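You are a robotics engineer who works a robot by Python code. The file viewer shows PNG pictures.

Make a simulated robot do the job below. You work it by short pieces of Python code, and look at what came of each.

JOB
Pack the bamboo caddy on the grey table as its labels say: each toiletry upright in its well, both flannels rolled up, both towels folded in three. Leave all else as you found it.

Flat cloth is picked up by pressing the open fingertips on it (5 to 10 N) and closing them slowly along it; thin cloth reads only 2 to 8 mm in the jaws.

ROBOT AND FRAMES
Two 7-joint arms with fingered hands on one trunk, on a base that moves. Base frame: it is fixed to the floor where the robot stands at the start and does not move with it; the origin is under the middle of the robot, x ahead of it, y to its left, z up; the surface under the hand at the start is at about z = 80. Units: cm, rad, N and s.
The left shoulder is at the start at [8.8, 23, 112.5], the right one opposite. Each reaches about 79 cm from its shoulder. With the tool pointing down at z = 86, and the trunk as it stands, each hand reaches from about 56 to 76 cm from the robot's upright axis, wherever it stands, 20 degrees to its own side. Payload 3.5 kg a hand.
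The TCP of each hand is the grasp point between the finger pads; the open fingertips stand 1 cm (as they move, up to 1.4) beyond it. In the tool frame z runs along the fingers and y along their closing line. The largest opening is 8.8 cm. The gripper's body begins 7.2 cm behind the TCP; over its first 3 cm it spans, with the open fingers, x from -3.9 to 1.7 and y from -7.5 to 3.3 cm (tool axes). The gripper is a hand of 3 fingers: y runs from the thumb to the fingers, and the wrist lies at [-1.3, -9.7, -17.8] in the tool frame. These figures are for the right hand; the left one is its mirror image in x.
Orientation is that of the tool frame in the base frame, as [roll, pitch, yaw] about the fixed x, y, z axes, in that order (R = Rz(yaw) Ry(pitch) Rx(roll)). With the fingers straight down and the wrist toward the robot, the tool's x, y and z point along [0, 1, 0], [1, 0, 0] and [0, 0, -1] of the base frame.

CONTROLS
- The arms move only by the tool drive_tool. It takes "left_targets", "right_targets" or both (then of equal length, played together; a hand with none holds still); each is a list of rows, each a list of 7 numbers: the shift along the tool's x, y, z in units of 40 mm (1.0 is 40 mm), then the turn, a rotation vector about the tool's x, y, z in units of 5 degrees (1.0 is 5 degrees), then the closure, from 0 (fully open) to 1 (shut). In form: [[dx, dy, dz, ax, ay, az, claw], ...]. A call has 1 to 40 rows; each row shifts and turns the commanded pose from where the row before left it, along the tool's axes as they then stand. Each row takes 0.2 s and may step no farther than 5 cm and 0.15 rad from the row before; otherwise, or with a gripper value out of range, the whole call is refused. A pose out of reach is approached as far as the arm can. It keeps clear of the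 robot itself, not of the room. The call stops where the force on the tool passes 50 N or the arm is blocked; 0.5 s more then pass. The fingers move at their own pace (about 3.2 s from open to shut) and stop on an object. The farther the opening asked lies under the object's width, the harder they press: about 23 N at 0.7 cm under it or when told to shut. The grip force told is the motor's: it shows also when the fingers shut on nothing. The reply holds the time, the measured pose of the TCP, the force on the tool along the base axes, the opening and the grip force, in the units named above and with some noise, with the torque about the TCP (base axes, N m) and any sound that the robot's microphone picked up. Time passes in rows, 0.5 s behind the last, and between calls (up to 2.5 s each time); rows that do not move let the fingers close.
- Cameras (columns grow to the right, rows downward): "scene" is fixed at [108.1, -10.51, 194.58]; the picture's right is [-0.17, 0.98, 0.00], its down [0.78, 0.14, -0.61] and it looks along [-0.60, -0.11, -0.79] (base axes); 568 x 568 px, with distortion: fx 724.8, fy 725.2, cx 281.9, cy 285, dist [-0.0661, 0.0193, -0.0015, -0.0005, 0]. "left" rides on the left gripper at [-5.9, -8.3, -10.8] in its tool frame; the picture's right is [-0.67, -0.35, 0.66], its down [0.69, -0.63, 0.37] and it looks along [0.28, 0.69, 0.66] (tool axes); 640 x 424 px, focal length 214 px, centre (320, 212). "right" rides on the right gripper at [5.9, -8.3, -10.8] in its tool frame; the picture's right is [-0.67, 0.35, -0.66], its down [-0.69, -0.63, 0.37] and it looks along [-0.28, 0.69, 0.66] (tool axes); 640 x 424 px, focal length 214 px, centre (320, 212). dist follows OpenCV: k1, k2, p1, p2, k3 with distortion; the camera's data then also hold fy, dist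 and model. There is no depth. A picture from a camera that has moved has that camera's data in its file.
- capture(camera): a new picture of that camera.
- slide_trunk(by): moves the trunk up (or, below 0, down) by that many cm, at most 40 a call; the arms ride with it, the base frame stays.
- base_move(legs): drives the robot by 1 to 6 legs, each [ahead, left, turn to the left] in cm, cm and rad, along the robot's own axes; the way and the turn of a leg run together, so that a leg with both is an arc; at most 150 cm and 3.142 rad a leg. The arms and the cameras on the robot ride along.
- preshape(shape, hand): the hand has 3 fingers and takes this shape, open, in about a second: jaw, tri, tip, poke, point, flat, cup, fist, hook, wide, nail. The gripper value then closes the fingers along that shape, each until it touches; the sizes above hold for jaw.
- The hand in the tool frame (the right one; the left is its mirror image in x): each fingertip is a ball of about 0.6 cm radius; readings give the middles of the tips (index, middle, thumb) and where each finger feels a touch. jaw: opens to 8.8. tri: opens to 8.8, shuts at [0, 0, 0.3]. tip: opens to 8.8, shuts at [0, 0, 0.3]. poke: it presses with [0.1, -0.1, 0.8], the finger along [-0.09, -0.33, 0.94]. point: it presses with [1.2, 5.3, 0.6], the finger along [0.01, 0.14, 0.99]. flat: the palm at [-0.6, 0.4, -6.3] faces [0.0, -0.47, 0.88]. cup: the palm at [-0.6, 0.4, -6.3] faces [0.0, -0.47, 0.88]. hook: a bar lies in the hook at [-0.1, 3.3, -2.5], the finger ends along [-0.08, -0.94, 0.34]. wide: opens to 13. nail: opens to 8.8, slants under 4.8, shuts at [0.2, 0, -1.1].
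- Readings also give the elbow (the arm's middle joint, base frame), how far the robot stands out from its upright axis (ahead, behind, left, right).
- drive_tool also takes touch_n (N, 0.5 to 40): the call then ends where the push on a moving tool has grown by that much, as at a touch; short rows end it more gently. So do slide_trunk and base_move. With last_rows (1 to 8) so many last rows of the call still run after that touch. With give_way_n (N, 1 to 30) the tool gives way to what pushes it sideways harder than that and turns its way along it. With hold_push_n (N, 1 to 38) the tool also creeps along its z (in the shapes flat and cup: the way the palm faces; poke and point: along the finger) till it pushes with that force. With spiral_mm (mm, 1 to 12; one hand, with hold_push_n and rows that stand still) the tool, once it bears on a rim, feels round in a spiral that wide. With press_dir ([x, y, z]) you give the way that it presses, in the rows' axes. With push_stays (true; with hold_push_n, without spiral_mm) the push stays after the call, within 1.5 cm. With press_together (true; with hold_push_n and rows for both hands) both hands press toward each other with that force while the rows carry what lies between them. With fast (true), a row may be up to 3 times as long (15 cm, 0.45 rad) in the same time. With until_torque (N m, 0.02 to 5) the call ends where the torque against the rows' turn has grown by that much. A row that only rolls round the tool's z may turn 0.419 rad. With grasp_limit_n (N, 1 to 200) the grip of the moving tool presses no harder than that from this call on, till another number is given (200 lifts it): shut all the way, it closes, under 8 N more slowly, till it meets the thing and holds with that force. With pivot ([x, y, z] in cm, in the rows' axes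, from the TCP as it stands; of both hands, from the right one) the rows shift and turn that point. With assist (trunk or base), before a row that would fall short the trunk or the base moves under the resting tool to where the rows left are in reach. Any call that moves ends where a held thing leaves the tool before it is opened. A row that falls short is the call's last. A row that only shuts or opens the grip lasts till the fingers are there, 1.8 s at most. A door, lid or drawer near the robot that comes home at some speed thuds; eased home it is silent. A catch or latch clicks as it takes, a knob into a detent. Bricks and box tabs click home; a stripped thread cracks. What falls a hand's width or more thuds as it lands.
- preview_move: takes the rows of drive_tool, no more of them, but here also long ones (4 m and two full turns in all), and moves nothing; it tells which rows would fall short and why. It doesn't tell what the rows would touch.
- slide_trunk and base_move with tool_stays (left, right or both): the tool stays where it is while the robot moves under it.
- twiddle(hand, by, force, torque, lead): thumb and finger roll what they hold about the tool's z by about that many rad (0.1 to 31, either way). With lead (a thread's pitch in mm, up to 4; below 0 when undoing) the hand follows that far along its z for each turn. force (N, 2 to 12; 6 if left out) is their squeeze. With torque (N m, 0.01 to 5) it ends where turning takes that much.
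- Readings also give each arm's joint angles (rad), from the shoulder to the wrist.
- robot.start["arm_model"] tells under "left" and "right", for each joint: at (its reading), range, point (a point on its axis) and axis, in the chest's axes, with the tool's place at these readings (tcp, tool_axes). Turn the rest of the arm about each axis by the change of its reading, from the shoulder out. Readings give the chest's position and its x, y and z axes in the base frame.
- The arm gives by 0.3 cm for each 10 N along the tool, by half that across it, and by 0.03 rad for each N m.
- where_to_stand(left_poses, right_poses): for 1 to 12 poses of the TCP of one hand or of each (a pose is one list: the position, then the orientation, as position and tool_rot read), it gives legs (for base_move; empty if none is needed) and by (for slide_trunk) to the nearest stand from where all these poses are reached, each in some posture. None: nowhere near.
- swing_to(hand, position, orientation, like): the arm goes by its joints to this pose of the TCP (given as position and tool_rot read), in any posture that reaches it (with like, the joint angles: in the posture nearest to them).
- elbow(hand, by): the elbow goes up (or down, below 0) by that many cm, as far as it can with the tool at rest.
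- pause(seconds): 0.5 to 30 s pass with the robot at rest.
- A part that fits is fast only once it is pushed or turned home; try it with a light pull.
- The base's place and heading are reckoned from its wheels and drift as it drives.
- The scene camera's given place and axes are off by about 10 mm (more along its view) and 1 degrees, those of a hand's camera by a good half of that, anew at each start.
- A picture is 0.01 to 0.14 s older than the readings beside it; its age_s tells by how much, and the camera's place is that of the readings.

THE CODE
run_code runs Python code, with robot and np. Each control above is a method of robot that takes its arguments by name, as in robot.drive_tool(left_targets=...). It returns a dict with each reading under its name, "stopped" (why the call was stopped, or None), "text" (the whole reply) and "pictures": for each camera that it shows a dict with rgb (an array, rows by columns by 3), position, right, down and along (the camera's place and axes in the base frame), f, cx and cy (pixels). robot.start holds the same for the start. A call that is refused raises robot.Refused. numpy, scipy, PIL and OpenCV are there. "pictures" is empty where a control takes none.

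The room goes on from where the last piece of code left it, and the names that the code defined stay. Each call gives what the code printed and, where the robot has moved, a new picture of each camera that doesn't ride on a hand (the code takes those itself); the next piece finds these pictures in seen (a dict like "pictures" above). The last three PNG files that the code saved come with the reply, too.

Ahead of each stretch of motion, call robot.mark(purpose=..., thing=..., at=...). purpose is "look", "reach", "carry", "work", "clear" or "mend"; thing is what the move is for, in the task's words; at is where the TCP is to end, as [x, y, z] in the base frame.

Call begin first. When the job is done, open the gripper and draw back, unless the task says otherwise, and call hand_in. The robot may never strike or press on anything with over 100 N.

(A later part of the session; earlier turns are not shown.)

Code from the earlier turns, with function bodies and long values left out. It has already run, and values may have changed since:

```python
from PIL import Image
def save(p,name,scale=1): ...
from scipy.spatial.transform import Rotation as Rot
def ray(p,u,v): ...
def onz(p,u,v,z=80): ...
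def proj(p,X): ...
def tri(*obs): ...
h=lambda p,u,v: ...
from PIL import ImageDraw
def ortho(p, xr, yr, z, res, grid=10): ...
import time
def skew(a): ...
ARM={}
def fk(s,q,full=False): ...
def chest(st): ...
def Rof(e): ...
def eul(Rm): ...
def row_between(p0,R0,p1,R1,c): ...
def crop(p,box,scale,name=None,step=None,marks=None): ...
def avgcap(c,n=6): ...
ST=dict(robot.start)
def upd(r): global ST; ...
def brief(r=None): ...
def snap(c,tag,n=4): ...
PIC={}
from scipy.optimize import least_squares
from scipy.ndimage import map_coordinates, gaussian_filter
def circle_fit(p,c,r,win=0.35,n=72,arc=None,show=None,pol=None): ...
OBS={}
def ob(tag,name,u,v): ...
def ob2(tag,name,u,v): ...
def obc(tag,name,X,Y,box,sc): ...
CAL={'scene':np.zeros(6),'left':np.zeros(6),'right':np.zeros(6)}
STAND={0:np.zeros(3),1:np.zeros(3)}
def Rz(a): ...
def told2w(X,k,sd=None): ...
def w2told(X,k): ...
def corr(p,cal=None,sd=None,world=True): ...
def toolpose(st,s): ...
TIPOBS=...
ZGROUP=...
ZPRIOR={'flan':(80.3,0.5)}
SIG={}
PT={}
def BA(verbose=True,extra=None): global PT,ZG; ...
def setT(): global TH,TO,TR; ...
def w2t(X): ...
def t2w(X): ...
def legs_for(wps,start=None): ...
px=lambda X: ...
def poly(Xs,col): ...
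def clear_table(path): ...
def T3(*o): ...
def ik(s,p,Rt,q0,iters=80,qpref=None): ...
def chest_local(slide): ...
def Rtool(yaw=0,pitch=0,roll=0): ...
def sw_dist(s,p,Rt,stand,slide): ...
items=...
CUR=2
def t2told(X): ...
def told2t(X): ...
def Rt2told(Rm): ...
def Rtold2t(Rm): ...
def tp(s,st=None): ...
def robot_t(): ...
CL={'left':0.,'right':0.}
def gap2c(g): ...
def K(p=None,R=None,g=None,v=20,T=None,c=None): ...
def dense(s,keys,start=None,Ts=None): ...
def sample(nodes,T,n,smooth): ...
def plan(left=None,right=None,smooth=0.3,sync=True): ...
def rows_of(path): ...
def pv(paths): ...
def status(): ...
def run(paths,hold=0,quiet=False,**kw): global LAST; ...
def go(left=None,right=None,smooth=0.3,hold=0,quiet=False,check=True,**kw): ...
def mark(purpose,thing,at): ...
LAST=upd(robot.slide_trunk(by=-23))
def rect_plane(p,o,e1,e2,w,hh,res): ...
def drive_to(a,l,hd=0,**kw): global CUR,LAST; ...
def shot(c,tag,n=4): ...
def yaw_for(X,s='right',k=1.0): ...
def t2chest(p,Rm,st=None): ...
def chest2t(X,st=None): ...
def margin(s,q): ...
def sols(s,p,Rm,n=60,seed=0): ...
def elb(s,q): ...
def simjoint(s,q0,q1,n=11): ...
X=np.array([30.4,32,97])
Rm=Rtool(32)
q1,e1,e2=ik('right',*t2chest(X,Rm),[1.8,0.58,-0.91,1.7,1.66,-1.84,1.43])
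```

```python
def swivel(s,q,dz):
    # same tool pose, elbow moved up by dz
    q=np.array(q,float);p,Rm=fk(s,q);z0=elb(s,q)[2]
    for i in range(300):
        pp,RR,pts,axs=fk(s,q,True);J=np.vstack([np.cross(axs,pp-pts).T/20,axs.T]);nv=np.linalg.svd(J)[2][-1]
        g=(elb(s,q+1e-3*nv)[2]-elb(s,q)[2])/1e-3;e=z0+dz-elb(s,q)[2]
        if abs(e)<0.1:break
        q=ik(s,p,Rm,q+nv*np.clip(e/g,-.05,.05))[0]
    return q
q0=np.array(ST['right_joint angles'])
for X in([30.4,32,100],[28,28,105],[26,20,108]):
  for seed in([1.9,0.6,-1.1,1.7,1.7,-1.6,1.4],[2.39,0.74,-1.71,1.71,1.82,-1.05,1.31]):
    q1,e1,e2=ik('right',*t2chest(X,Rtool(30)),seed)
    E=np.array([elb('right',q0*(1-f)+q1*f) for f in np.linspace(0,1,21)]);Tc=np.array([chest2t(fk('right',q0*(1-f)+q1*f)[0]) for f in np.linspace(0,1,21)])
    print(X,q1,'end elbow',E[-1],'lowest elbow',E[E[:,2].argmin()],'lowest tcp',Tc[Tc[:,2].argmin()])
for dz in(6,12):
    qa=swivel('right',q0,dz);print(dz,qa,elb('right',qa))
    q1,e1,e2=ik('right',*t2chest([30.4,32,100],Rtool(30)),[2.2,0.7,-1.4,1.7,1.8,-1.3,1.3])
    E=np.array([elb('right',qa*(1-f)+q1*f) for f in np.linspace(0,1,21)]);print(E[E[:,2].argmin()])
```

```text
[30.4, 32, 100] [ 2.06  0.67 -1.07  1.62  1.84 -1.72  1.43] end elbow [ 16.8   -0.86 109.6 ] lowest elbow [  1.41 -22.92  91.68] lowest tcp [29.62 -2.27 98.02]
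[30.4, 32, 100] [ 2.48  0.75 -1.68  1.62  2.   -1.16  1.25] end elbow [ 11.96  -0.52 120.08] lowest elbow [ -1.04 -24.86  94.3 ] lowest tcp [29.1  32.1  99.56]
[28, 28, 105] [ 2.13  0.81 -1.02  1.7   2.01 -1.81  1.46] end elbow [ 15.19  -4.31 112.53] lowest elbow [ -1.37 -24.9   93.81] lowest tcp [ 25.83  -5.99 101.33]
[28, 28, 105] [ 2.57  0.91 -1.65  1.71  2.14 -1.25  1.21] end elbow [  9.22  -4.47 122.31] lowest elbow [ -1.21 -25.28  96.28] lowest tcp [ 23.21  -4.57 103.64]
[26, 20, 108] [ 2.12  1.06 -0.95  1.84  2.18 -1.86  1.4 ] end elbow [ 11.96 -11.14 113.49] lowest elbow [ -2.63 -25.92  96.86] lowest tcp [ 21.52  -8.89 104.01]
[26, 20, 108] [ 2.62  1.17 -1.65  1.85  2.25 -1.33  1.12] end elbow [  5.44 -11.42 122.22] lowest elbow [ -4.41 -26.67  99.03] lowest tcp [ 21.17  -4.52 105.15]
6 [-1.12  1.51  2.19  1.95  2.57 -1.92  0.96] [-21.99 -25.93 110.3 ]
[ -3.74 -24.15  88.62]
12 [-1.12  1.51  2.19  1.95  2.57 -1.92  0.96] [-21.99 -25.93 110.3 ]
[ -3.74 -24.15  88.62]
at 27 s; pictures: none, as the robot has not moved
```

```python
def swing(s,X,Rm,like):
    global LAST
    LAST=upd(robot.swing_to(hand=s,position=[float(v) for v in t2told(X)],orientation=[float(v) for v in eul(Rt2told(Rm))],like=[float(v) for v in like]));status();print(ST[s+'_joint angles'])
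mark('clear','left hand out of the way',[16,62,106])
go(left=[K([19,50,110],Rtool(-12),v=22),K([16,62,106],Rtool(-25))],smooth=0.5,quiet=True)
X=[28,29,104];Rm=Rtool(30)
q1,e1,e2=ik('right',*t2chest(X,Rm),[2.3,0.75,-1.4,1.7,1.9,-1.4,1.3]);print(q1,elb('right',q1))
mark('reach','shampoo bottle',X)
swing('right',X,Rm,q1)
shot('left','L5');shot('right','R5');shot('scene','S5')
save(PIC['L5'],'a.png',2);save(PIC['R5'],'b.png',2)
```

```text
[ 2.36  0.87 -1.38  1.71  2.04 -1.46  1.34] [ 12.41  -4.33 117.99]
  left [ 15.96  62.22 106.05] z [ 0. -0. -1.] y [ 0.91 -0.42  0.01] F [ 0.34 -0.25  0.9 ] gap 8.76 grip 0.0 elbow [-14.5   78.58 109.  ]
  right [ 27.94  28.99 104.01] z [-0. -0. -1.] y [ 0.87  0.5  -0.  ] F [0.05 0.92 0.3 ] gap 8.79 grip 0.0 elbow [ 12.34  -4.51 118.1 ]
  t 35.0 stopped None robot [-25.37  26.26   0.  ] trunk [-10.1, 35.4] {}
[2.358, 0.873, -1.365, 1.721, 2.044, -1.482, 1.36]
at 35 s; pictures: scene, a.png, b.png
```

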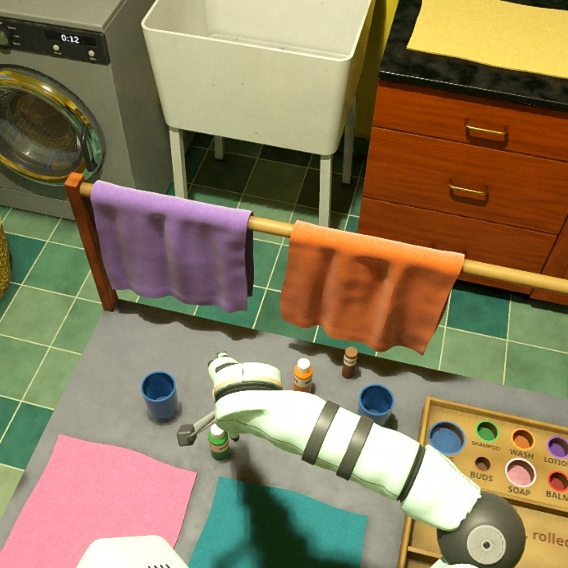

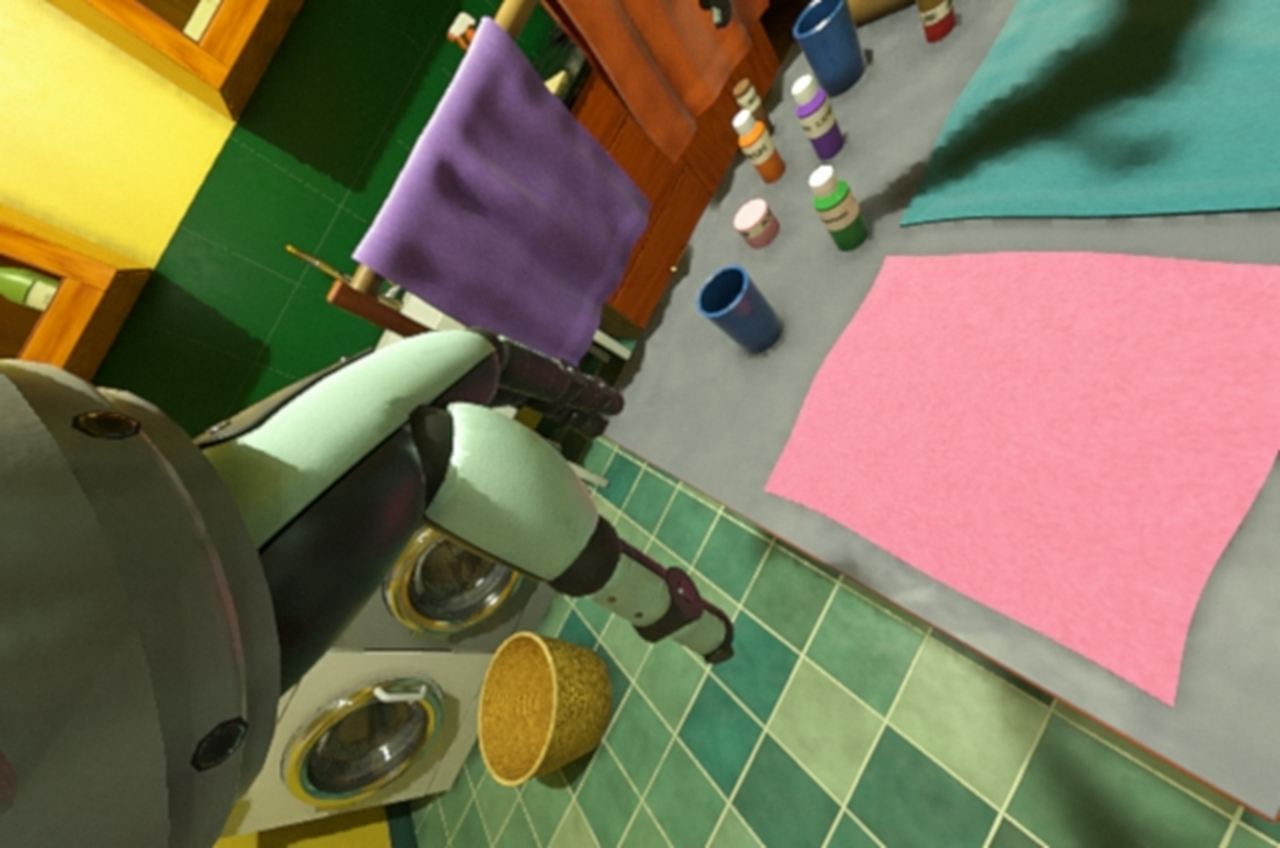

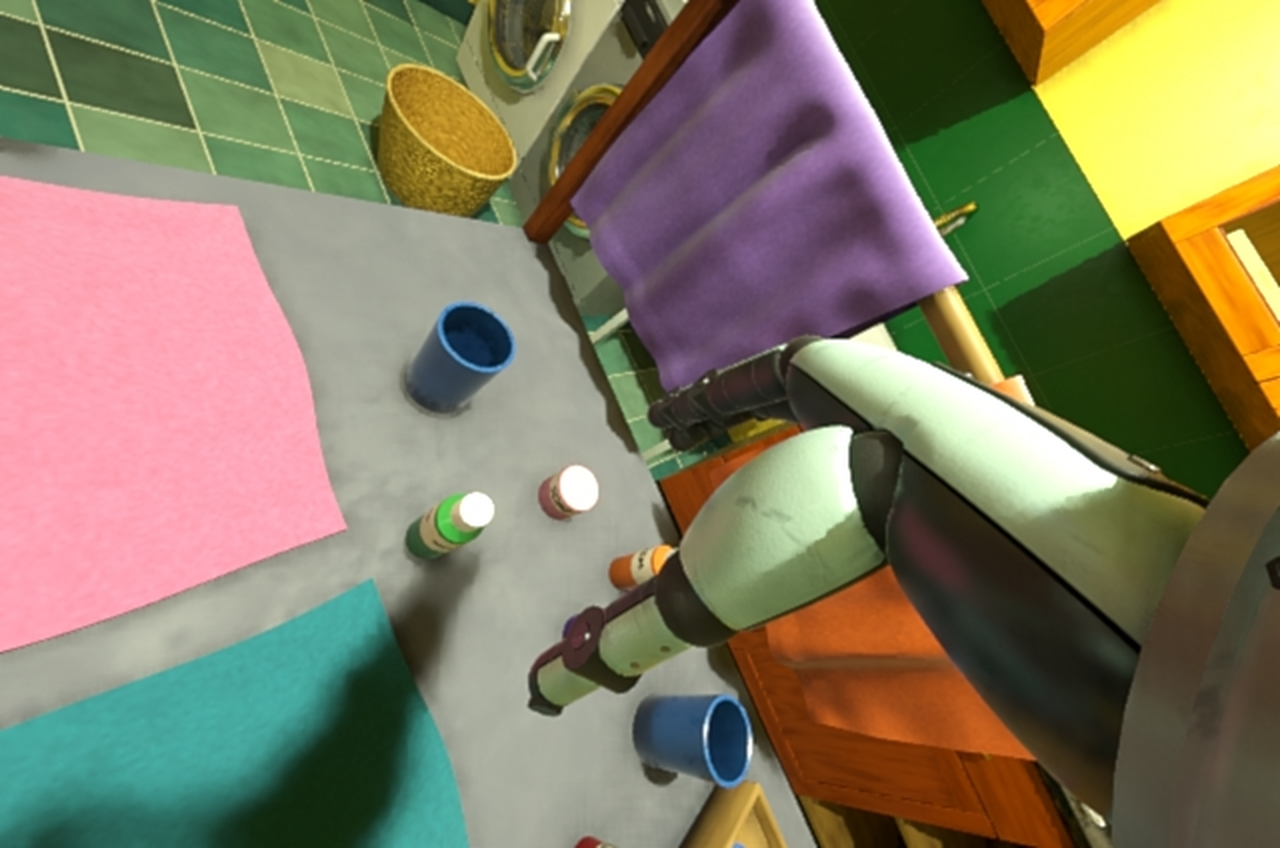

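```python
RAD={'wMUG1':[2.8,3.15],'wMUG2':[2.8,3.15],'wSHAM':[1.7,2.07],'wWASH':[1.7,2.07],'wLOT':[1.7,2.07],'wBUDS':[1.2],'wSOAP':[2.2,2.57],'wBALM':[1.5,1.87],
     'mug1':[2.3,2.6],'mug2':[2.3,2.6],'soap':[2.03],'balm':[1.28],'buds':[1.04],'wash':[1.04],'lotion':[1.04],'shampoo':[1.04]}
from scipy.optimize import minimize
def circ_score(p,G,c,rads,th,cap=40):
    tot=0
    for r in rads:
        P0=np.stack([c[0]+r*np.cos(th),c[1]+r*np.sin(th),np.full(len(th),c[2])],1);uv=proj(p,P0)
        P1=np.stack([c[0]+r*np.cos(th+.01),c[1]+r*np.sin(th+.01),np.full(len(th),c[2])],1);t=proj(p,P1)-uv;t/=np.linalg.norm(t,axis=1)[:,None]
        g=np.stack([map_coordinates(G[0][k],[uv[:,1],uv[:,0]],order=1,mode='nearest')*t[:,1]-map_coordinates(G[1][k],[uv[:,1],uv[:,0]],order=1,mode='nearest')*t[:,0] for k in range(3)],1)
        tot+=np.sqrt(np.linalg.norm(g,axis=1)+1).mean()
    return tot/len(rads)
def grads(p):
    if 'G' not in p:
        im=np.asarray(p['rgb']).astype(float);p['G']=[[gaussian_filter(im[...,k],0.6,order=o) for k in range(3)] for o in((0,1),(1,0))]
    return p['G']
def detect(tag,c,rads,rng=0.6,arc=None):
    G=grads(PIC[tag]);q=corr(PIC[tag]);th=np.linspace(0,2*np.pi,64,endpoint=False) if arc is None else arc
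    best=max(((circ_score(q,G,c+[dx,dy,0],rads,th),dx,dy) for dx in np.arange(-rng,rng+.01,.1) for dy in np.arange(-rng,rng+.01,.1)))
    s=minimize(lambda x:-circ_score(q,G,c+[x[0],x[1],0],rads,th),best[1:],method='Nelder-Mead',options=dict(xatol=.003,fatol=1e-4,initial_simplex=np.array(best[1:])+[[0,0],[.05,0],[0,.05]]))
    cc=c+[s.x[0],s.x[1],0];return cc,proj(q,cc)[0],-s.fun
def sheet(dets,name,size=170):
    W=8;im=Image.new('RGB',(W*size,((len(dets)+W-1)//W)*size))
    for i,(tag,n,cc,rads) in enumerate(dets):
        q=corr(PIC[tag]);th=np.linspace(0,2*np.pi,24,endpoint=False)
        uvs=np.vstack([proj(q,np.stack([cc[0]+r*np.cos(th),cc[1]+r*np.sin(th),np.full(24,cc[2])],1)) for r in rads]);m=proj(q,cc)[0];hw=int(np.abs(uvs-m).max()*1.4+3)
        b=(int(m[0])-hw,int(m[1])-hw,int(m[0])+hw,int(m[1])+hw);t=crop(q,b,size/(2*hw));d=ImageDraw.Draw(t)
        for u,v in uvs: x,y=(u+.5-b[0])*size/(2*hw),(v+.5-b[1])*size/(2*hw);d.rectangle([x-.5,y-.5,x+.5,y+.5],fill='red')
        d.text((2,2),tag+' '+n,fill='yellow');im.paste(t,((i%W)*size,(i//W)*size))
    im.save(name)
def auto(tag,names,rng=0.6,sig=0.35):
    out=[]
    for n in names:
        q=corr(PIC[tag]);u,v=proj(q,PT[n])[0];H,W=q['rgb'].shape[:2]
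        if not(6<u<W-6 and 6<v<H-6) or (PT[n]-q['position'])@q['along']<1:continue
        cc,uv,sc=detect(tag,PT[n].copy(),RAD[n],rng);OBS[(tag,n)]=tuple(uv);SIG[(tag,n)]=sig;out.append((tag,n,cc,RAD[n]))
    return out
for n_,u,v in[('pinkNL',886,256),('pinkNR',765,489),('pinkFR',1175,706),('tealNR',900,226),('mug2',723,291),('soap',751,213),('shampoo',820,174),('lotion',802,82),('wash',742,118)]: ob2('L5',n_,u,v)
for n_,u,v in[('pinkNL',347,529),('pinkNR',238,206),('tealNR',372,578),('mug2',476,338),('soap',578,487),('shampoo',477,509),('mug1',729,741),('cadNR',757,781)]: ob2('R5',n_,u,v)
for n_,u,v in[('pinkNL',727,500),('pinkFL',875,747),('tealNR',751,481),('tealNL',937,325),('tealFL',1266,535),('tealFR',911,718)]: ob2('L3',n_,u,v)
for n_,u,v in[('tealNL',385,220),('tealFL',91,317),('cadFR',171,371),('cadFL',549,657)]: ob2('R3',n_,u,v)
del OBS[('L0','cadNR')]
BA(False)
wells=['wMUG1','wMUG2','wSHAM','wWASH','wLOT','wBUDS','wSOAP','wBALM'];its=list(items)
D=[]
D+=auto('S0',[w for w in wells if w!='wMUG2']+its)+auto('R1',wells)+auto('L0',['wMUG1','wMUG2','wSHAM','wWASH','wLOT','wBUDS']+[i for i in its if i!='mug2'])+auto('L3',wells+its)+auto('R3',wells+['mug1','balm'])
sheet(D,'a.png')
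save(PIC['L4'],'b.png',2);save(PIC['R4'],'c.png',2)
```

```text
at 35 s; pictures: a.png, b.png, c.png
```

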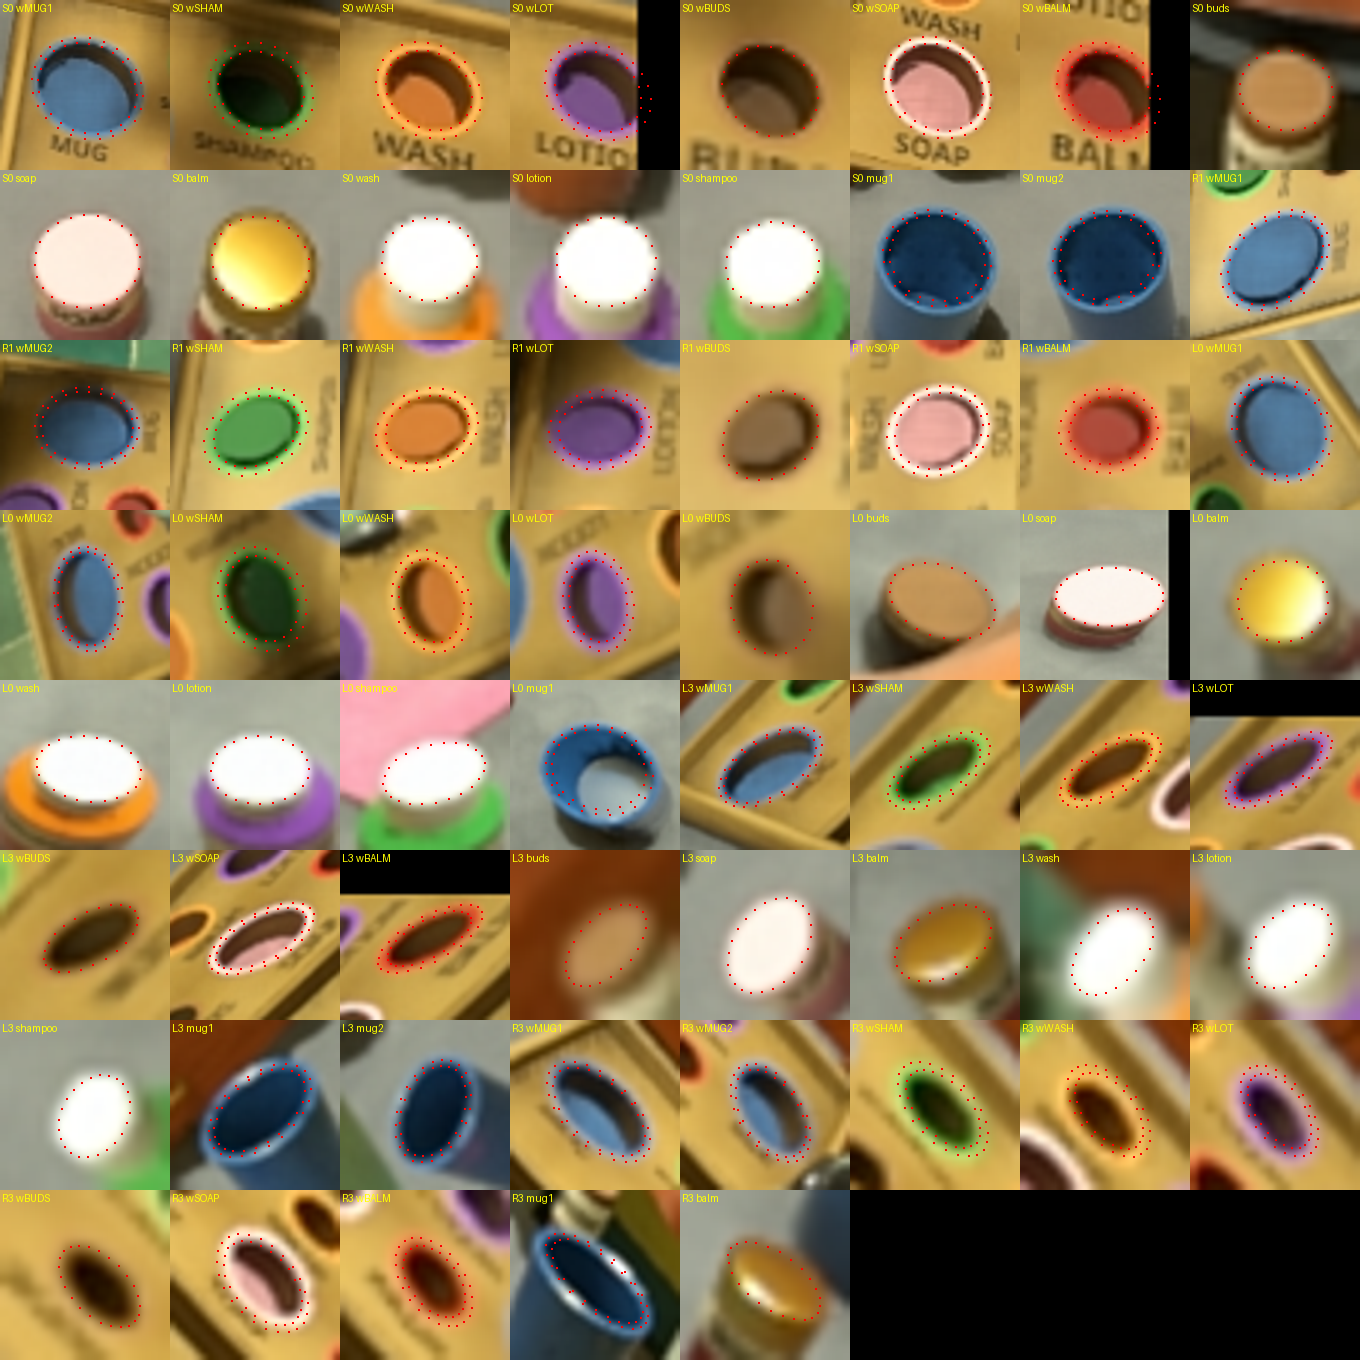

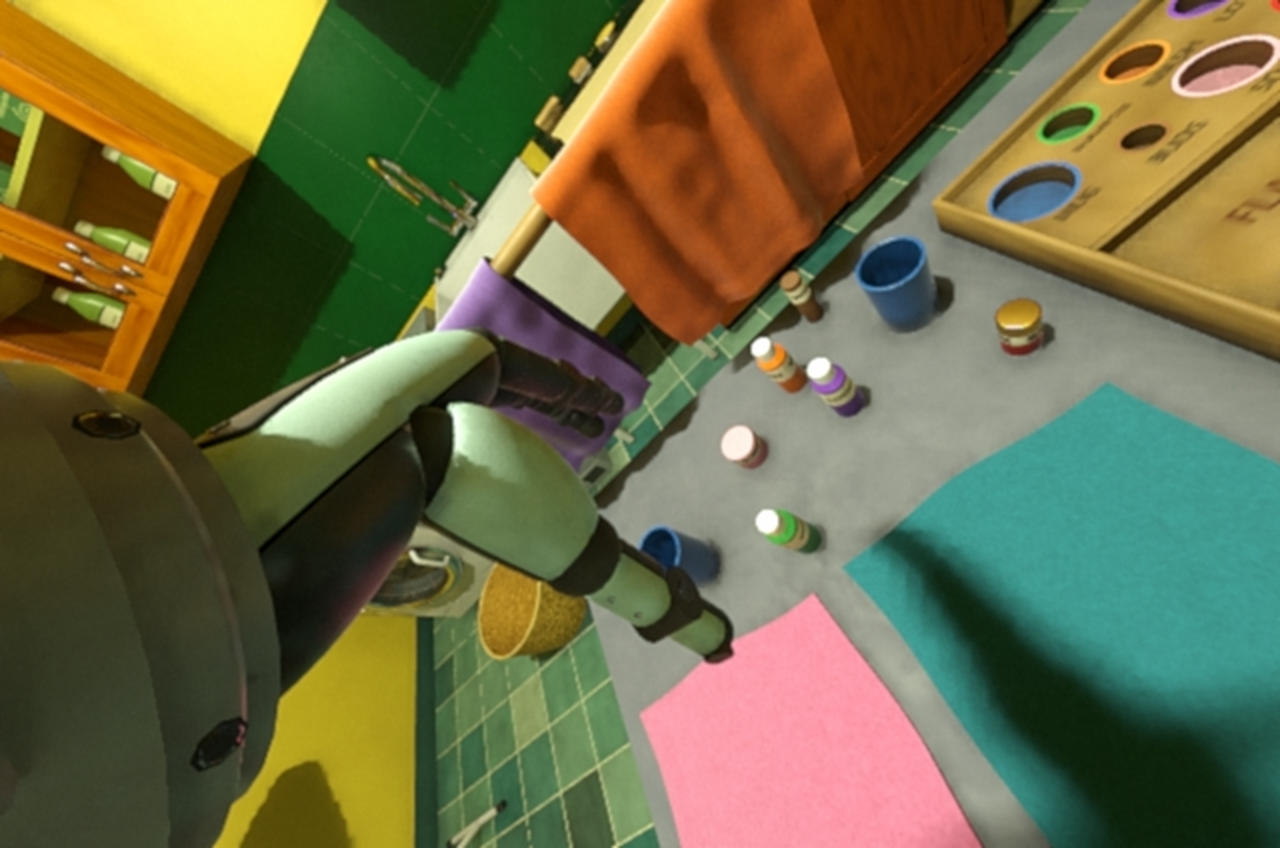

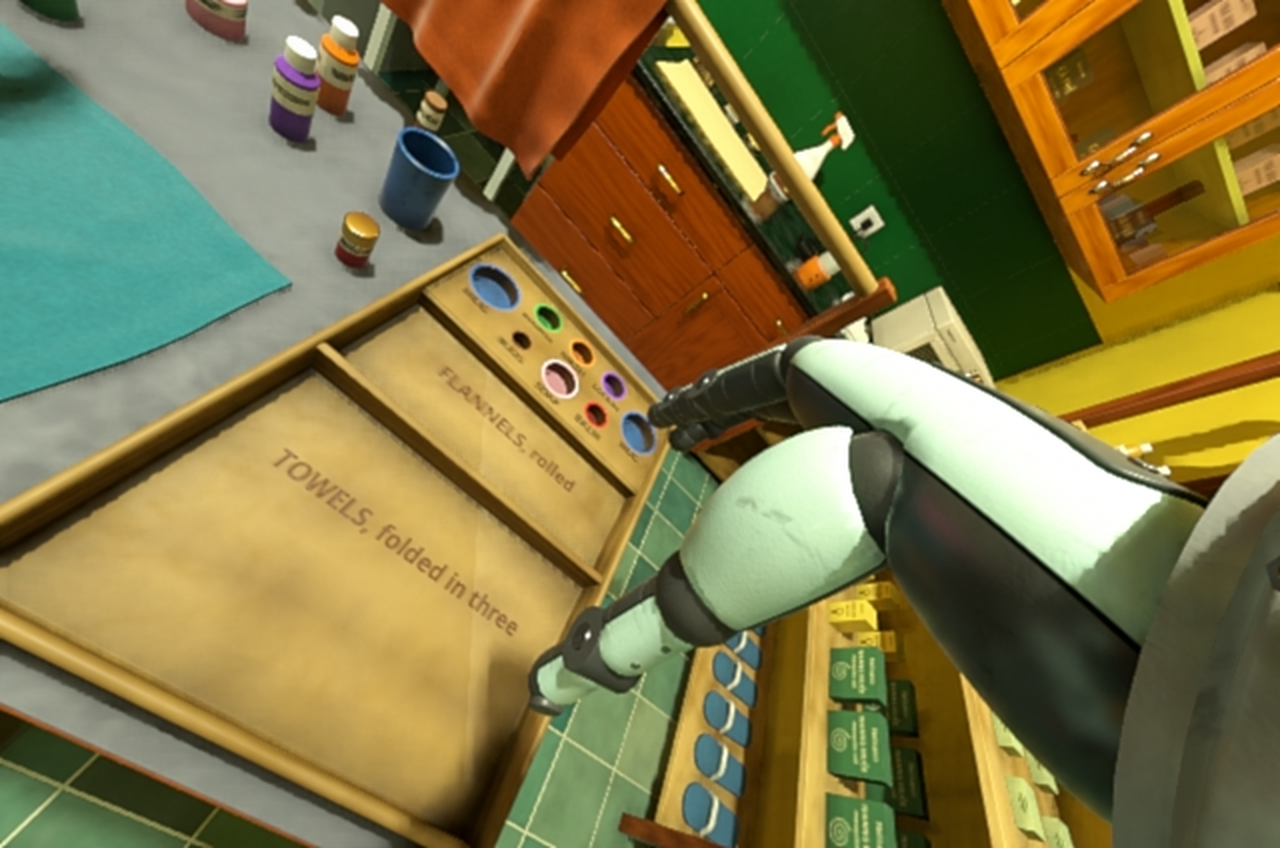

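```python
def avgcap(c,n=6):
    ps=[robot.capture(camera=c)['pictures'][c] for i in range(n)]
    p=dict(ps[-1]);p['rgb']=np.mean([q['rgb'].astype(float) for q in ps],0).round().astype(np.uint8)
    for k in('position','right','down','along'):p[k]=np.mean([q[k] for q in ps],0)
    p['spread']=np.std([q['position'] for q in ps],0);return p
RAD.update(mug1=[2.55,2.85],mug2=[2.55,2.85],balm=[1.35])
D=[]
D+=auto('S0',['mug1','mug2'])+auto('L0',['mug1'])+auto('L3',['mug1','mug2'])+auto('R3',['mug1'])+auto('R0',['mug2'])
D+=auto('L4',['wMUG1','wSHAM','wWASH','wBUDS','wSOAP']+[i for i in its if i!='mug2'],0.9)+auto('R4',wells+['mug1','balm','wash','lotion','buds'],0.9)
D+=auto('R5',['mug1','mug2','soap','shampoo'])+auto('L5',['mug2','soap','shampoo','lotion','wash'])+auto('L2',wells+['mug1','mug2','soap'])+auto('R2',wells+['mug1','soap'])
sheet(D,'a.png')
for n_,u,v in[('pinkNL',814,593),('pinkNR',640,715),('tealNR',844,568),('tealNL',1108,383)]: ob2('L4',n_,u,v)
ob2('R4','tealNL',293,286)
for k in list(OBS):
    if k[1]=='balm':SIG[k]=0.8
t0=time.time();BA();setT();print(time.time()-t0)
for n in PT:print(n,w2t(PT[n]))
```

```text
scene [ 0.45 -0.25  0.68] [-0.85  0.74  0.06] sd [0.32 0.42 0.16] [0.22 0.15 0.07]
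left [ 0.27  0.13 -0.37] [-0.36  0.19  0.53] sd [0.07 0.07 0.1 ] [0.07 0.06 0.05]
right [-0.03 -0.27  0.83] [-0.12  1.05 -0.05] sd [0.06 0.07 0.1 ] [0.08 0.07 0.05]
{0: [0.0, 0.0, 0.0], 1: [-0.26, -0.061, -0.008], 2: [4.737, -0.78, 0.077], 3: [4.703, -1.914, 0.078]}
{'flan': np.float64(80.33), 'deck': np.float64(82.71), 'rim': np.float64(84.24), 'bott': np.float64(88.82), 'mug': np.float64(88.44), 'post': np.float64(114.03)}
L0 rms 0.52 [('tealFL', 1.4)]
L1 rms 1.37 [('postL', 1.8)]
L2 rms 0.65 [('buds', 1.5)]
L3 rms 0.70 [('tealFL', 2.3)]
L4 rms 0.60 []
L5 rms 0.56 []
R0 rms 0.87 [('pinkNR', 1.6)]
R1 rms 0.52 []
R2 rms 0.80 [('cadFL', 1.8), ('buds', 1.8)]
R3 rms 1.03 [('tealFL', 1.6), ('cadFL', 1.7), ('wWASH', 1.5), ('wLOT', 1.4), ('mug1', 1.5)]
R4 rms 0.61 [('tealNL', 1.6)]
R5 rms 0.47 []
S0 rms 0.44 []
1.4106156826019287
mug2 [35.81 44.16 88.42]
soap [42.64 31.25 83.74]
wash [46.11 21.93 88.83]
lotion [39.18 19.79 88.8 ]
shampoo [30.77 32.34 88.82]
buds [51.25 14.64 87.61]
mug1 [42.78  8.76 88.45]
balm [32.76  6.44 84.7 ]
pinkNL [26.15 34.83 80.36]
tealNR [26.5  31.15 80.29]
wMUG1 [41.66 -4.05 82.67]
wSHAM [ 44.59 -10.58  82.74]
wWASH [ 44.56 -16.57  82.73]
wLOT [ 44.58 -22.57  82.7 ]
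wBUDS [ 38.49 -10.37  82.8 ]
wSOAP [ 38.45 -16.6   82.71]
wBALM [ 38.54 -22.81  82.7 ]
cadNR [47.8   0.33 84.24]
wMUG2 [ 41.67 -29.12  82.65]
cadNL [ 47.8  -33.31  84.24]
cadFR [ 0.    0.   84.25]
tealNL [26.05  6.25 80.3 ]
tealFL [ 0.95  6.95 80.31]
pinkNR [26.47 59.77 80.36]
postR [ 54.28  61.43 114.05]
pinkFL [ 0.83 35.54 80.33]
pinkFR [ 1.25 60.38 80.35]
tealFR [ 1.36 31.72 80.33]
cadFL [ -0.08 -33.57  84.25]
postL [ 54.4  -33.61 114.02]
at 35 s; pictures: a.png
```

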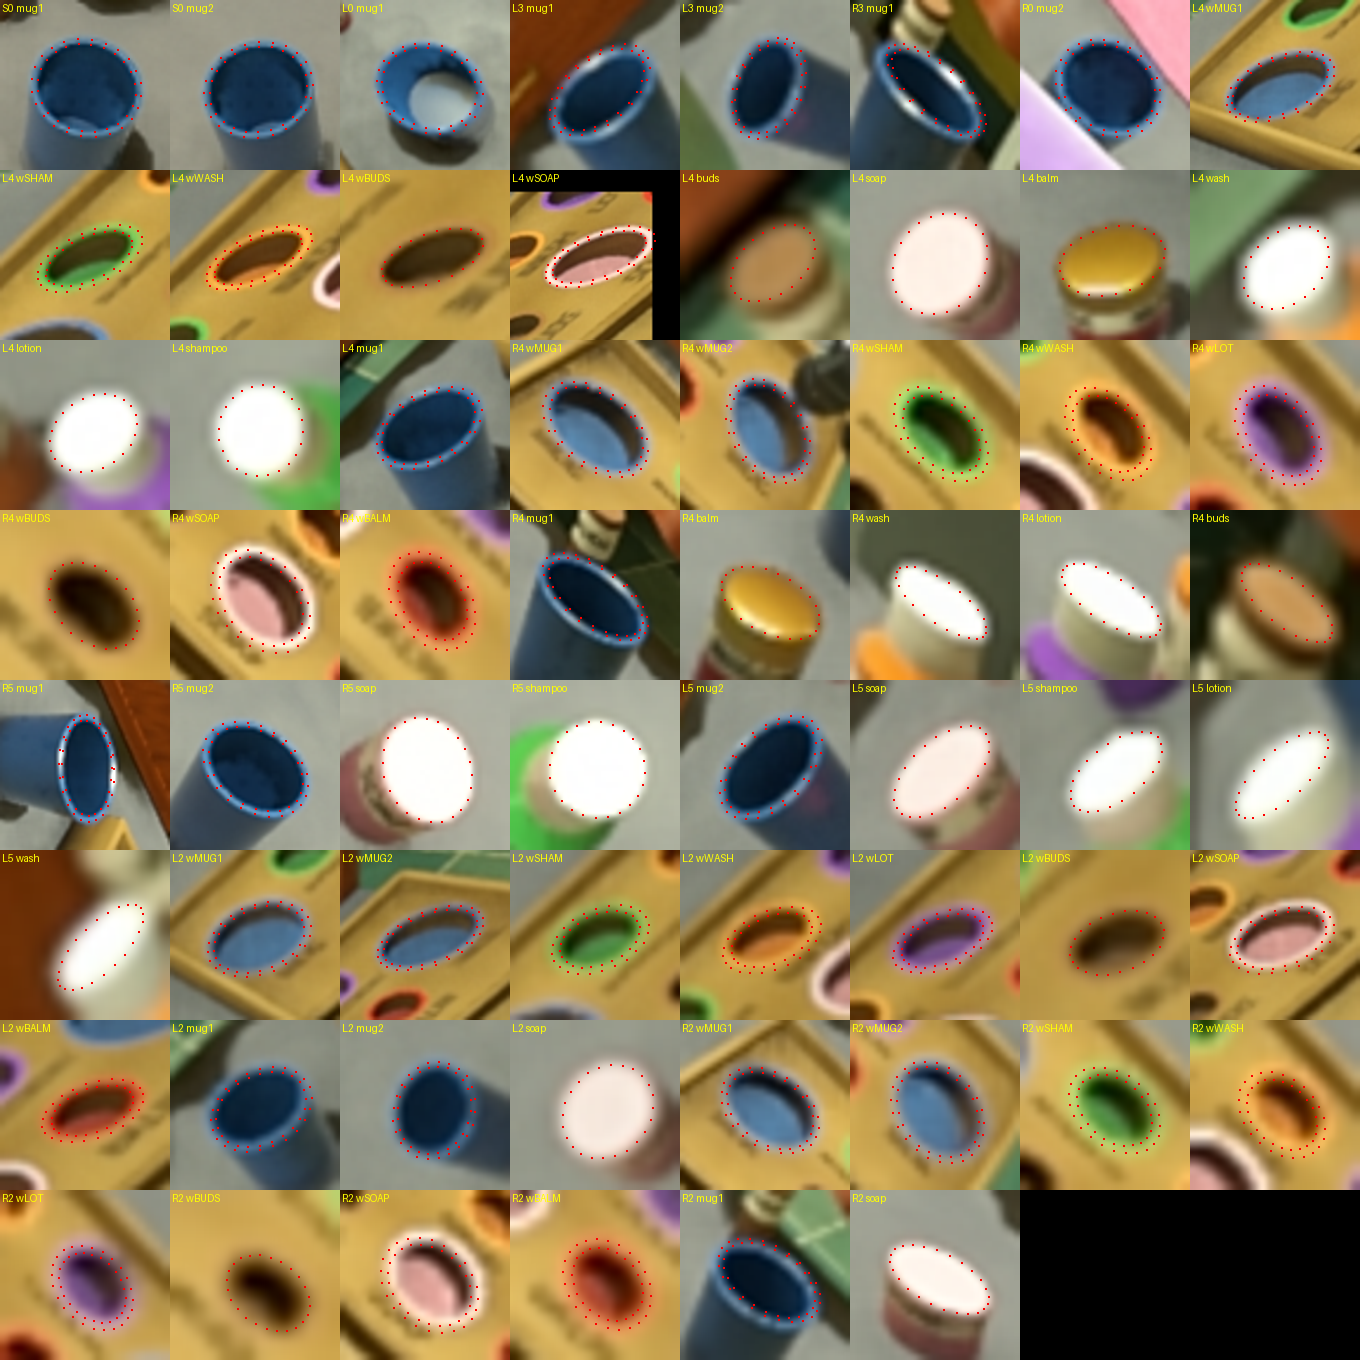

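```python
PERT={}
def corr(p,cal=None,sd=None,world=True,pert=None):
    cal=CAL[p['cam']] if cal is None else cal
    if pert is None: pert=PERT.get(p['tag'],np.zeros(6))
    cal=cal+pert
    if 'M' not in p:
        M=np.stack([p['right'],p['down'],p['along']],1);U,_,Vt=np.linalg.svd(M);p['M']=U@Vt
    M=p['M'];pos=np.array(p['position'])+M@cal[:3];M=M@Rot.from_rotvec(cal[3:]).as_matrix()
    if p['cam']!='scene' and world:
        d=STAND[p['stand']] if sd is None else sd
        pos=told2w(pos,p['stand'],d);M=Rz(d[2])@M
    q=dict(p);q.update(position=pos,right=M[:,0],down=M[:,1],along=M[:,2]);return q
TOUCH=[]  # (name, stand, told xyz, sigma xyz): an item's place as the hand felt it
def BA(verbose=True):
    global PT,ZG
    from collections import Counter
    cnt=Counter(n for t,n in OBS)
    ing={n:g for g,l in ZGROUP.items() for n in l}
    names=[n for n in cnt if cnt[n]>=2]
    obs=[(t,n,uv) for (t,n),uv in OBS.items() if n in names]
    for n in names:
        if n not in PT: PT[n]=tri(*[(corr(PIC[t]),*uv) for t,m,uv in obs if m==n])[0]
    tags=sorted(set(t for t,_,_ in obs)|set(t[0] for t in TIPOBS));ht=[t for t in tags if PIC[t]['cam']!='scene']
    cams=['scene','left','right'];sts=[k for k in STAND if k!=0 and any(PIC[t]['stand']==k for t in tags)];gs=[g for g in ZGROUP if any(n in names for n in ZGROUP[g])]
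    x0=np.concatenate([CAL[c] for c in cams]+[STAND[k] for k in sts]+[[np.mean([PT[n][2] for n in ZGROUP[g] if n in names]) for g in gs]]+[PERT.get(t,np.zeros(6)) for t in ht]+[PT[n] for n in names])
    byt={t:([names.index(n) for tt,n,_ in obs if tt==t],np.array([uv for tt,n,uv in obs if tt==t]).reshape(-1,2),np.array([SIG.get((t,n),0.8) for tt,n,uv in obs if tt==t])) for t in tags}
    def unpack(x):
        cal={c:x[6*i:6*i+6] for i,c in enumerate(cams)};o=18
        sd={k:x[o+3*i:o+3*i+3] for i,k in enumerate(sts)};sd[0]=np.zeros(3);o+=3*len(sts)
        zg=dict(zip(gs,x[o:o+len(gs)]));o+=len(gs)
        pe={t:x[o+6*i:o+6*i+6] for i,t in enumerate(ht)};o+=6*len(ht)
        return cal,sd,zg,pe,x[o:].reshape(-1,3)
    def f(x):
        cal,sd,zg,pe,X=unpack(x);res=[];C={}
        for t in tags:
            p=PIC[t];C[t]=q=corr(p,cal[p['cam']],sd[p['stand']],True,pe.get(t,np.zeros(6)));idx,uv,sg=byt[t]
            if len(idx): res.append(((proj(q,X[idx])-uv)/sg[:,None]).ravel())
        for t,s,i,u,v,sg in TIPOBS:
            p=PIC[t];tp_,tR=toolpose(p['st'],s);Xt=told2w(tp_+tR@np.array(p['st'][s+'_fingertips'][i]),p['stand'],sd[p['stand']])
            q=C[t] if p['cam']=='scene' else corr(p,cal[p['cam']],sd[p['stand']],True,np.zeros(6))
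            res.append((proj(q,Xt)[0]-[u,v])/sg)
        res.append(cal['scene']/[1,1,1.5,.0175,.0175,.0175])
        for c in('left','right'):res.append(cal[c]/[.5,.5,.5,.01,.01,.01])
        for k in sts:res.append(sd[k]/[10,10,.2])
        for t in ht:res.append(pe[t]/[.06,.06,.06,.002,.002,.002])
        res.append([(X[i][2]-zg[ing[n]])/0.02 for i,n in enumerate(names) if n in ing])
        res.append([(zg[g]-m)/s for g,(m,s) in ZPRIOR.items() if g in zg])
        for n,k,Xt,dirs in TOUCH: res.append([(told2w(Xt,k,sd[k])-X[names.index(n)])@(Rz(sd[k][2])@d) for d in dirs])
        return np.concatenate([np.ravel(r) for r in res])
    sol=least_squares(f,x0,loss='soft_l1',f_scale=1.5,x_scale='jac',max_nfev=25)
    cal,sd,ZG,pe,X=unpack(sol.x);CAL.update({c:v.copy() for c,v in cal.items()});STAND.update({k:v.copy() for k,v in sd.items()});PT.update(dict(zip(names,X.copy())));PERT.update({t:v.copy() for t,v in pe.items()})
    sdv=np.sqrt(np.diag(np.linalg.pinv(sol.jac.T@sol.jac)))
    if verbose:
        for i,c in enumerate(cams):print(c,CAL[c][:3],np.degrees(CAL[c][3:]),'sd',sdv[6*i:6*i+3],np.degrees(sdv[6*i+3:6*i+6]))
        print({k:np.round(v,3).tolist() for k,v in STAND.items()});print({g:round(float(z),2) for g,z in ZG.items()})
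        for t in tags:
            idx,uv,sg=byt[t]
            if len(idx):
                e=np.linalg.norm(proj(corr(PIC[t]),X[idx])-uv,axis=1);print(t,'rms %.2f'%np.sqrt((e**2).mean()),PERT.get(t,np.zeros(6))*[1,1,1,1e3,1e3,1e3],[(names[i],round(float(v),1)) for i,v in zip(idx,e) if v>1.3])
old={n:w2told(PT[n],CUR) for n in PT}
t0=time.time();BA();setT();print(time.time()-t0)
for n in wells+its:print(n,w2t(PT[n]),'moved',w2told(PT[n],CUR)-old[n])
print(robot_t())
```

```text
scene [ 0.48 -0.1   1.  ] [-0.74  0.77  0.04] sd [0.35 0.44 0.21] [0.24 0.18 0.12]
left [ 0.24  0.09 -0.37] [-0.41  0.24  0.54] sd [0.09 0.08 0.13] [0.12 0.12 0.1 ]
right [-0.05 -0.36  0.77] [-0.21  0.98 -0.05] sd [0.08 0.09 0.14] [0.13 0.12 0.1 ]
{0: [0.0, 0.0, 0.0], 1: [-0.136, -0.056, -0.008], 2: [4.511, -0.724, 0.077], 3: [4.423, -1.733, 0.079]}
{'flan': 80.43, 'deck': 82.84, 'rim': 84.36, 'bott': 88.96, 'mug': 88.55, 'post': 114.09}
L0 rms 0.39 [-0.    0.    0.   -1.44 -0.68 -0.08] []
L1 rms 0.44 [-0.01 -0.02  0.01  0.13 -0.65 -0.56] []
L2 rms 0.55 [-0.01  0.   -0.03  0.08  0.42 -1.05] [('buds', 1.4)]
L3 rms 0.58 [ 0.   -0.01 -0.01  0.74  0.22 -0.  ] [('tealFL', 1.6)]
L4 rms 0.43 [ 0.05  0.02  0.06 -1.38  0.36  1.88] []
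L5 rms 0.59 [ 0.01 -0.   -0.05  2.08  1.18  0.32] []
R0 rms 0.65 [-0.01  0.02  0.01 -0.96  0.01  0.19] []
R1 rms 0.47 [-0.01  0.01 -0.02 -0.03 -0.95 -0.21] []
R2 rms 0.80 [ 0.01 -0.   -0.04  0.41  1.92  0.27] [('cadFL', 2.1), ('shampoo', 1.4), ('buds', 1.5)]
R3 rms 0.86 [ 0.02 -0.03  0.01  0.58 -0.47  0.37] [('wWASH', 1.4)]
R4 rms 0.64 [-0.02 -0.03  0.01  1.15 -0.17 -1.31] [('tealNL', 1.9)]
R5 rms 0.40 [ 0.01  0.03  0.02 -1.01  0.26  0.55] []
S0 rms 0.45 [0. 0. 0. 0. 0. 0.] []
3.733863115310669
wMUG1 [41.55 -4.07 82.82] moved [ 0.18 -0.19  0.15]
wMUG2 [ 41.6  -29.1   82.83] moved [ 0.16 -0.24  0.18]
wSHAM [ 44.49 -10.6   82.84] moved [ 0.17 -0.2   0.1 ]
wWASH [ 44.48 -16.57  82.84] moved [ 0.17 -0.2   0.11]
wLOT [ 44.5  -22.57  82.84] moved [ 0.17 -0.21  0.13]
wBUDS [ 38.43 -10.41  82.85] moved [ 0.14 -0.18  0.05]
wSOAP [ 38.38 -16.59  82.83] moved [ 0.15 -0.22  0.13]
wBALM [ 38.47 -22.81  82.84] moved [ 0.16 -0.22  0.14]
buds [51.06 14.55 87.72] moved [ 0.24 -0.12  0.11]
soap [42.45 31.08 83.91] moved [ 0.23 -0.04  0.18]
balm [32.66  6.37 84.82] moved [ 0.16 -0.16  0.12]
wash [45.93 21.8  88.96] moved [ 0.24 -0.08  0.13]
lotion [39.02 19.65 88.95] moved [ 0.22 -0.08  0.15]
shampoo [30.65 32.15 88.96] moved [ 0.17 -0.03  0.14]
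mug1 [42.64  8.67 88.56] moved [ 0.21 -0.13  0.11]
mug2 [35.68 43.95 88.55] moved [ 0.17 -0.01  0.13]
[-25.33  26.     0.01]
at 35 s; pictures: none, as the robot has not moved
```

```python
def P_(n,z=None):
    X=w2t(PT[n]).copy()
    if z is not None:X[2]=z
    return X
GX=-0.1   # tool x of the groove between the two fingers and the thumb
def tcp_for(X,Rm,off=None): return np.array(X)-Rm@(np.array([GX,0,0]) if off is None else np.array(off))
Rg=Rtool(32);X=P_('shampoo',91.5)
mark('reach','shampoo bottle',P_('shampoo',85.6))
go(right=[K(tcp_for(X+[0,0,3],Rg),Rg,g=5.5,v=12),K(tcp_for(X,Rg),v=8)],hold=1)
print(ST['right_fingertips'],CL)
shot('left','L6');shot('right','R6')
D=auto('R6',['mug2','shampoo'])+auto('L6',['mug2','soap']);sheet(D,'b.png')
for d in D:print(d[1],d[2]-PT[d[1]])
save(PIC['L6'],'c.png',2);save(PIC['R6'],'a.png',2);print(PIC['R6']['spread'])
```

```text
left [ 15.71  62.3  106.05] z [ 0. -0. -1.] y [ 0.91 -0.41  0.  ] F [ 0.46 -0.33  0.9 ] gap 8.76 grip 0.0 elbow [-14.9   78.41 109.  ]
  right [30.69 32.26 91.5 ] z [ 0. -0. -1.] y [0.85 0.53 0.  ] F [0.02 0.51 1.8 ] gap 5.52 grip 0.2 elbow [ 16.27  -2.01 111.4 ]
  t 36.8 stopped None robot [-25.33  26.     0.01] trunk [-10.1, 35.4] {}
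[[0.47, 3.29, 0.37], [-0.87, 3.35, 0.34], [-0.01, -3.4, 0.28]] {'left': 0.0, 'right': 0.375}
mug2 [-0.11 -0.11  0.  ]
shampoo [-0.09 -0.07  0.  ]
mug2 [-0.04 -0.14  0.  ]
soap [-0.05 -0.14  0.  ]
[0. 0. 0.]
at 37 s; pictures: scene, b.png, c.png, a.png
```

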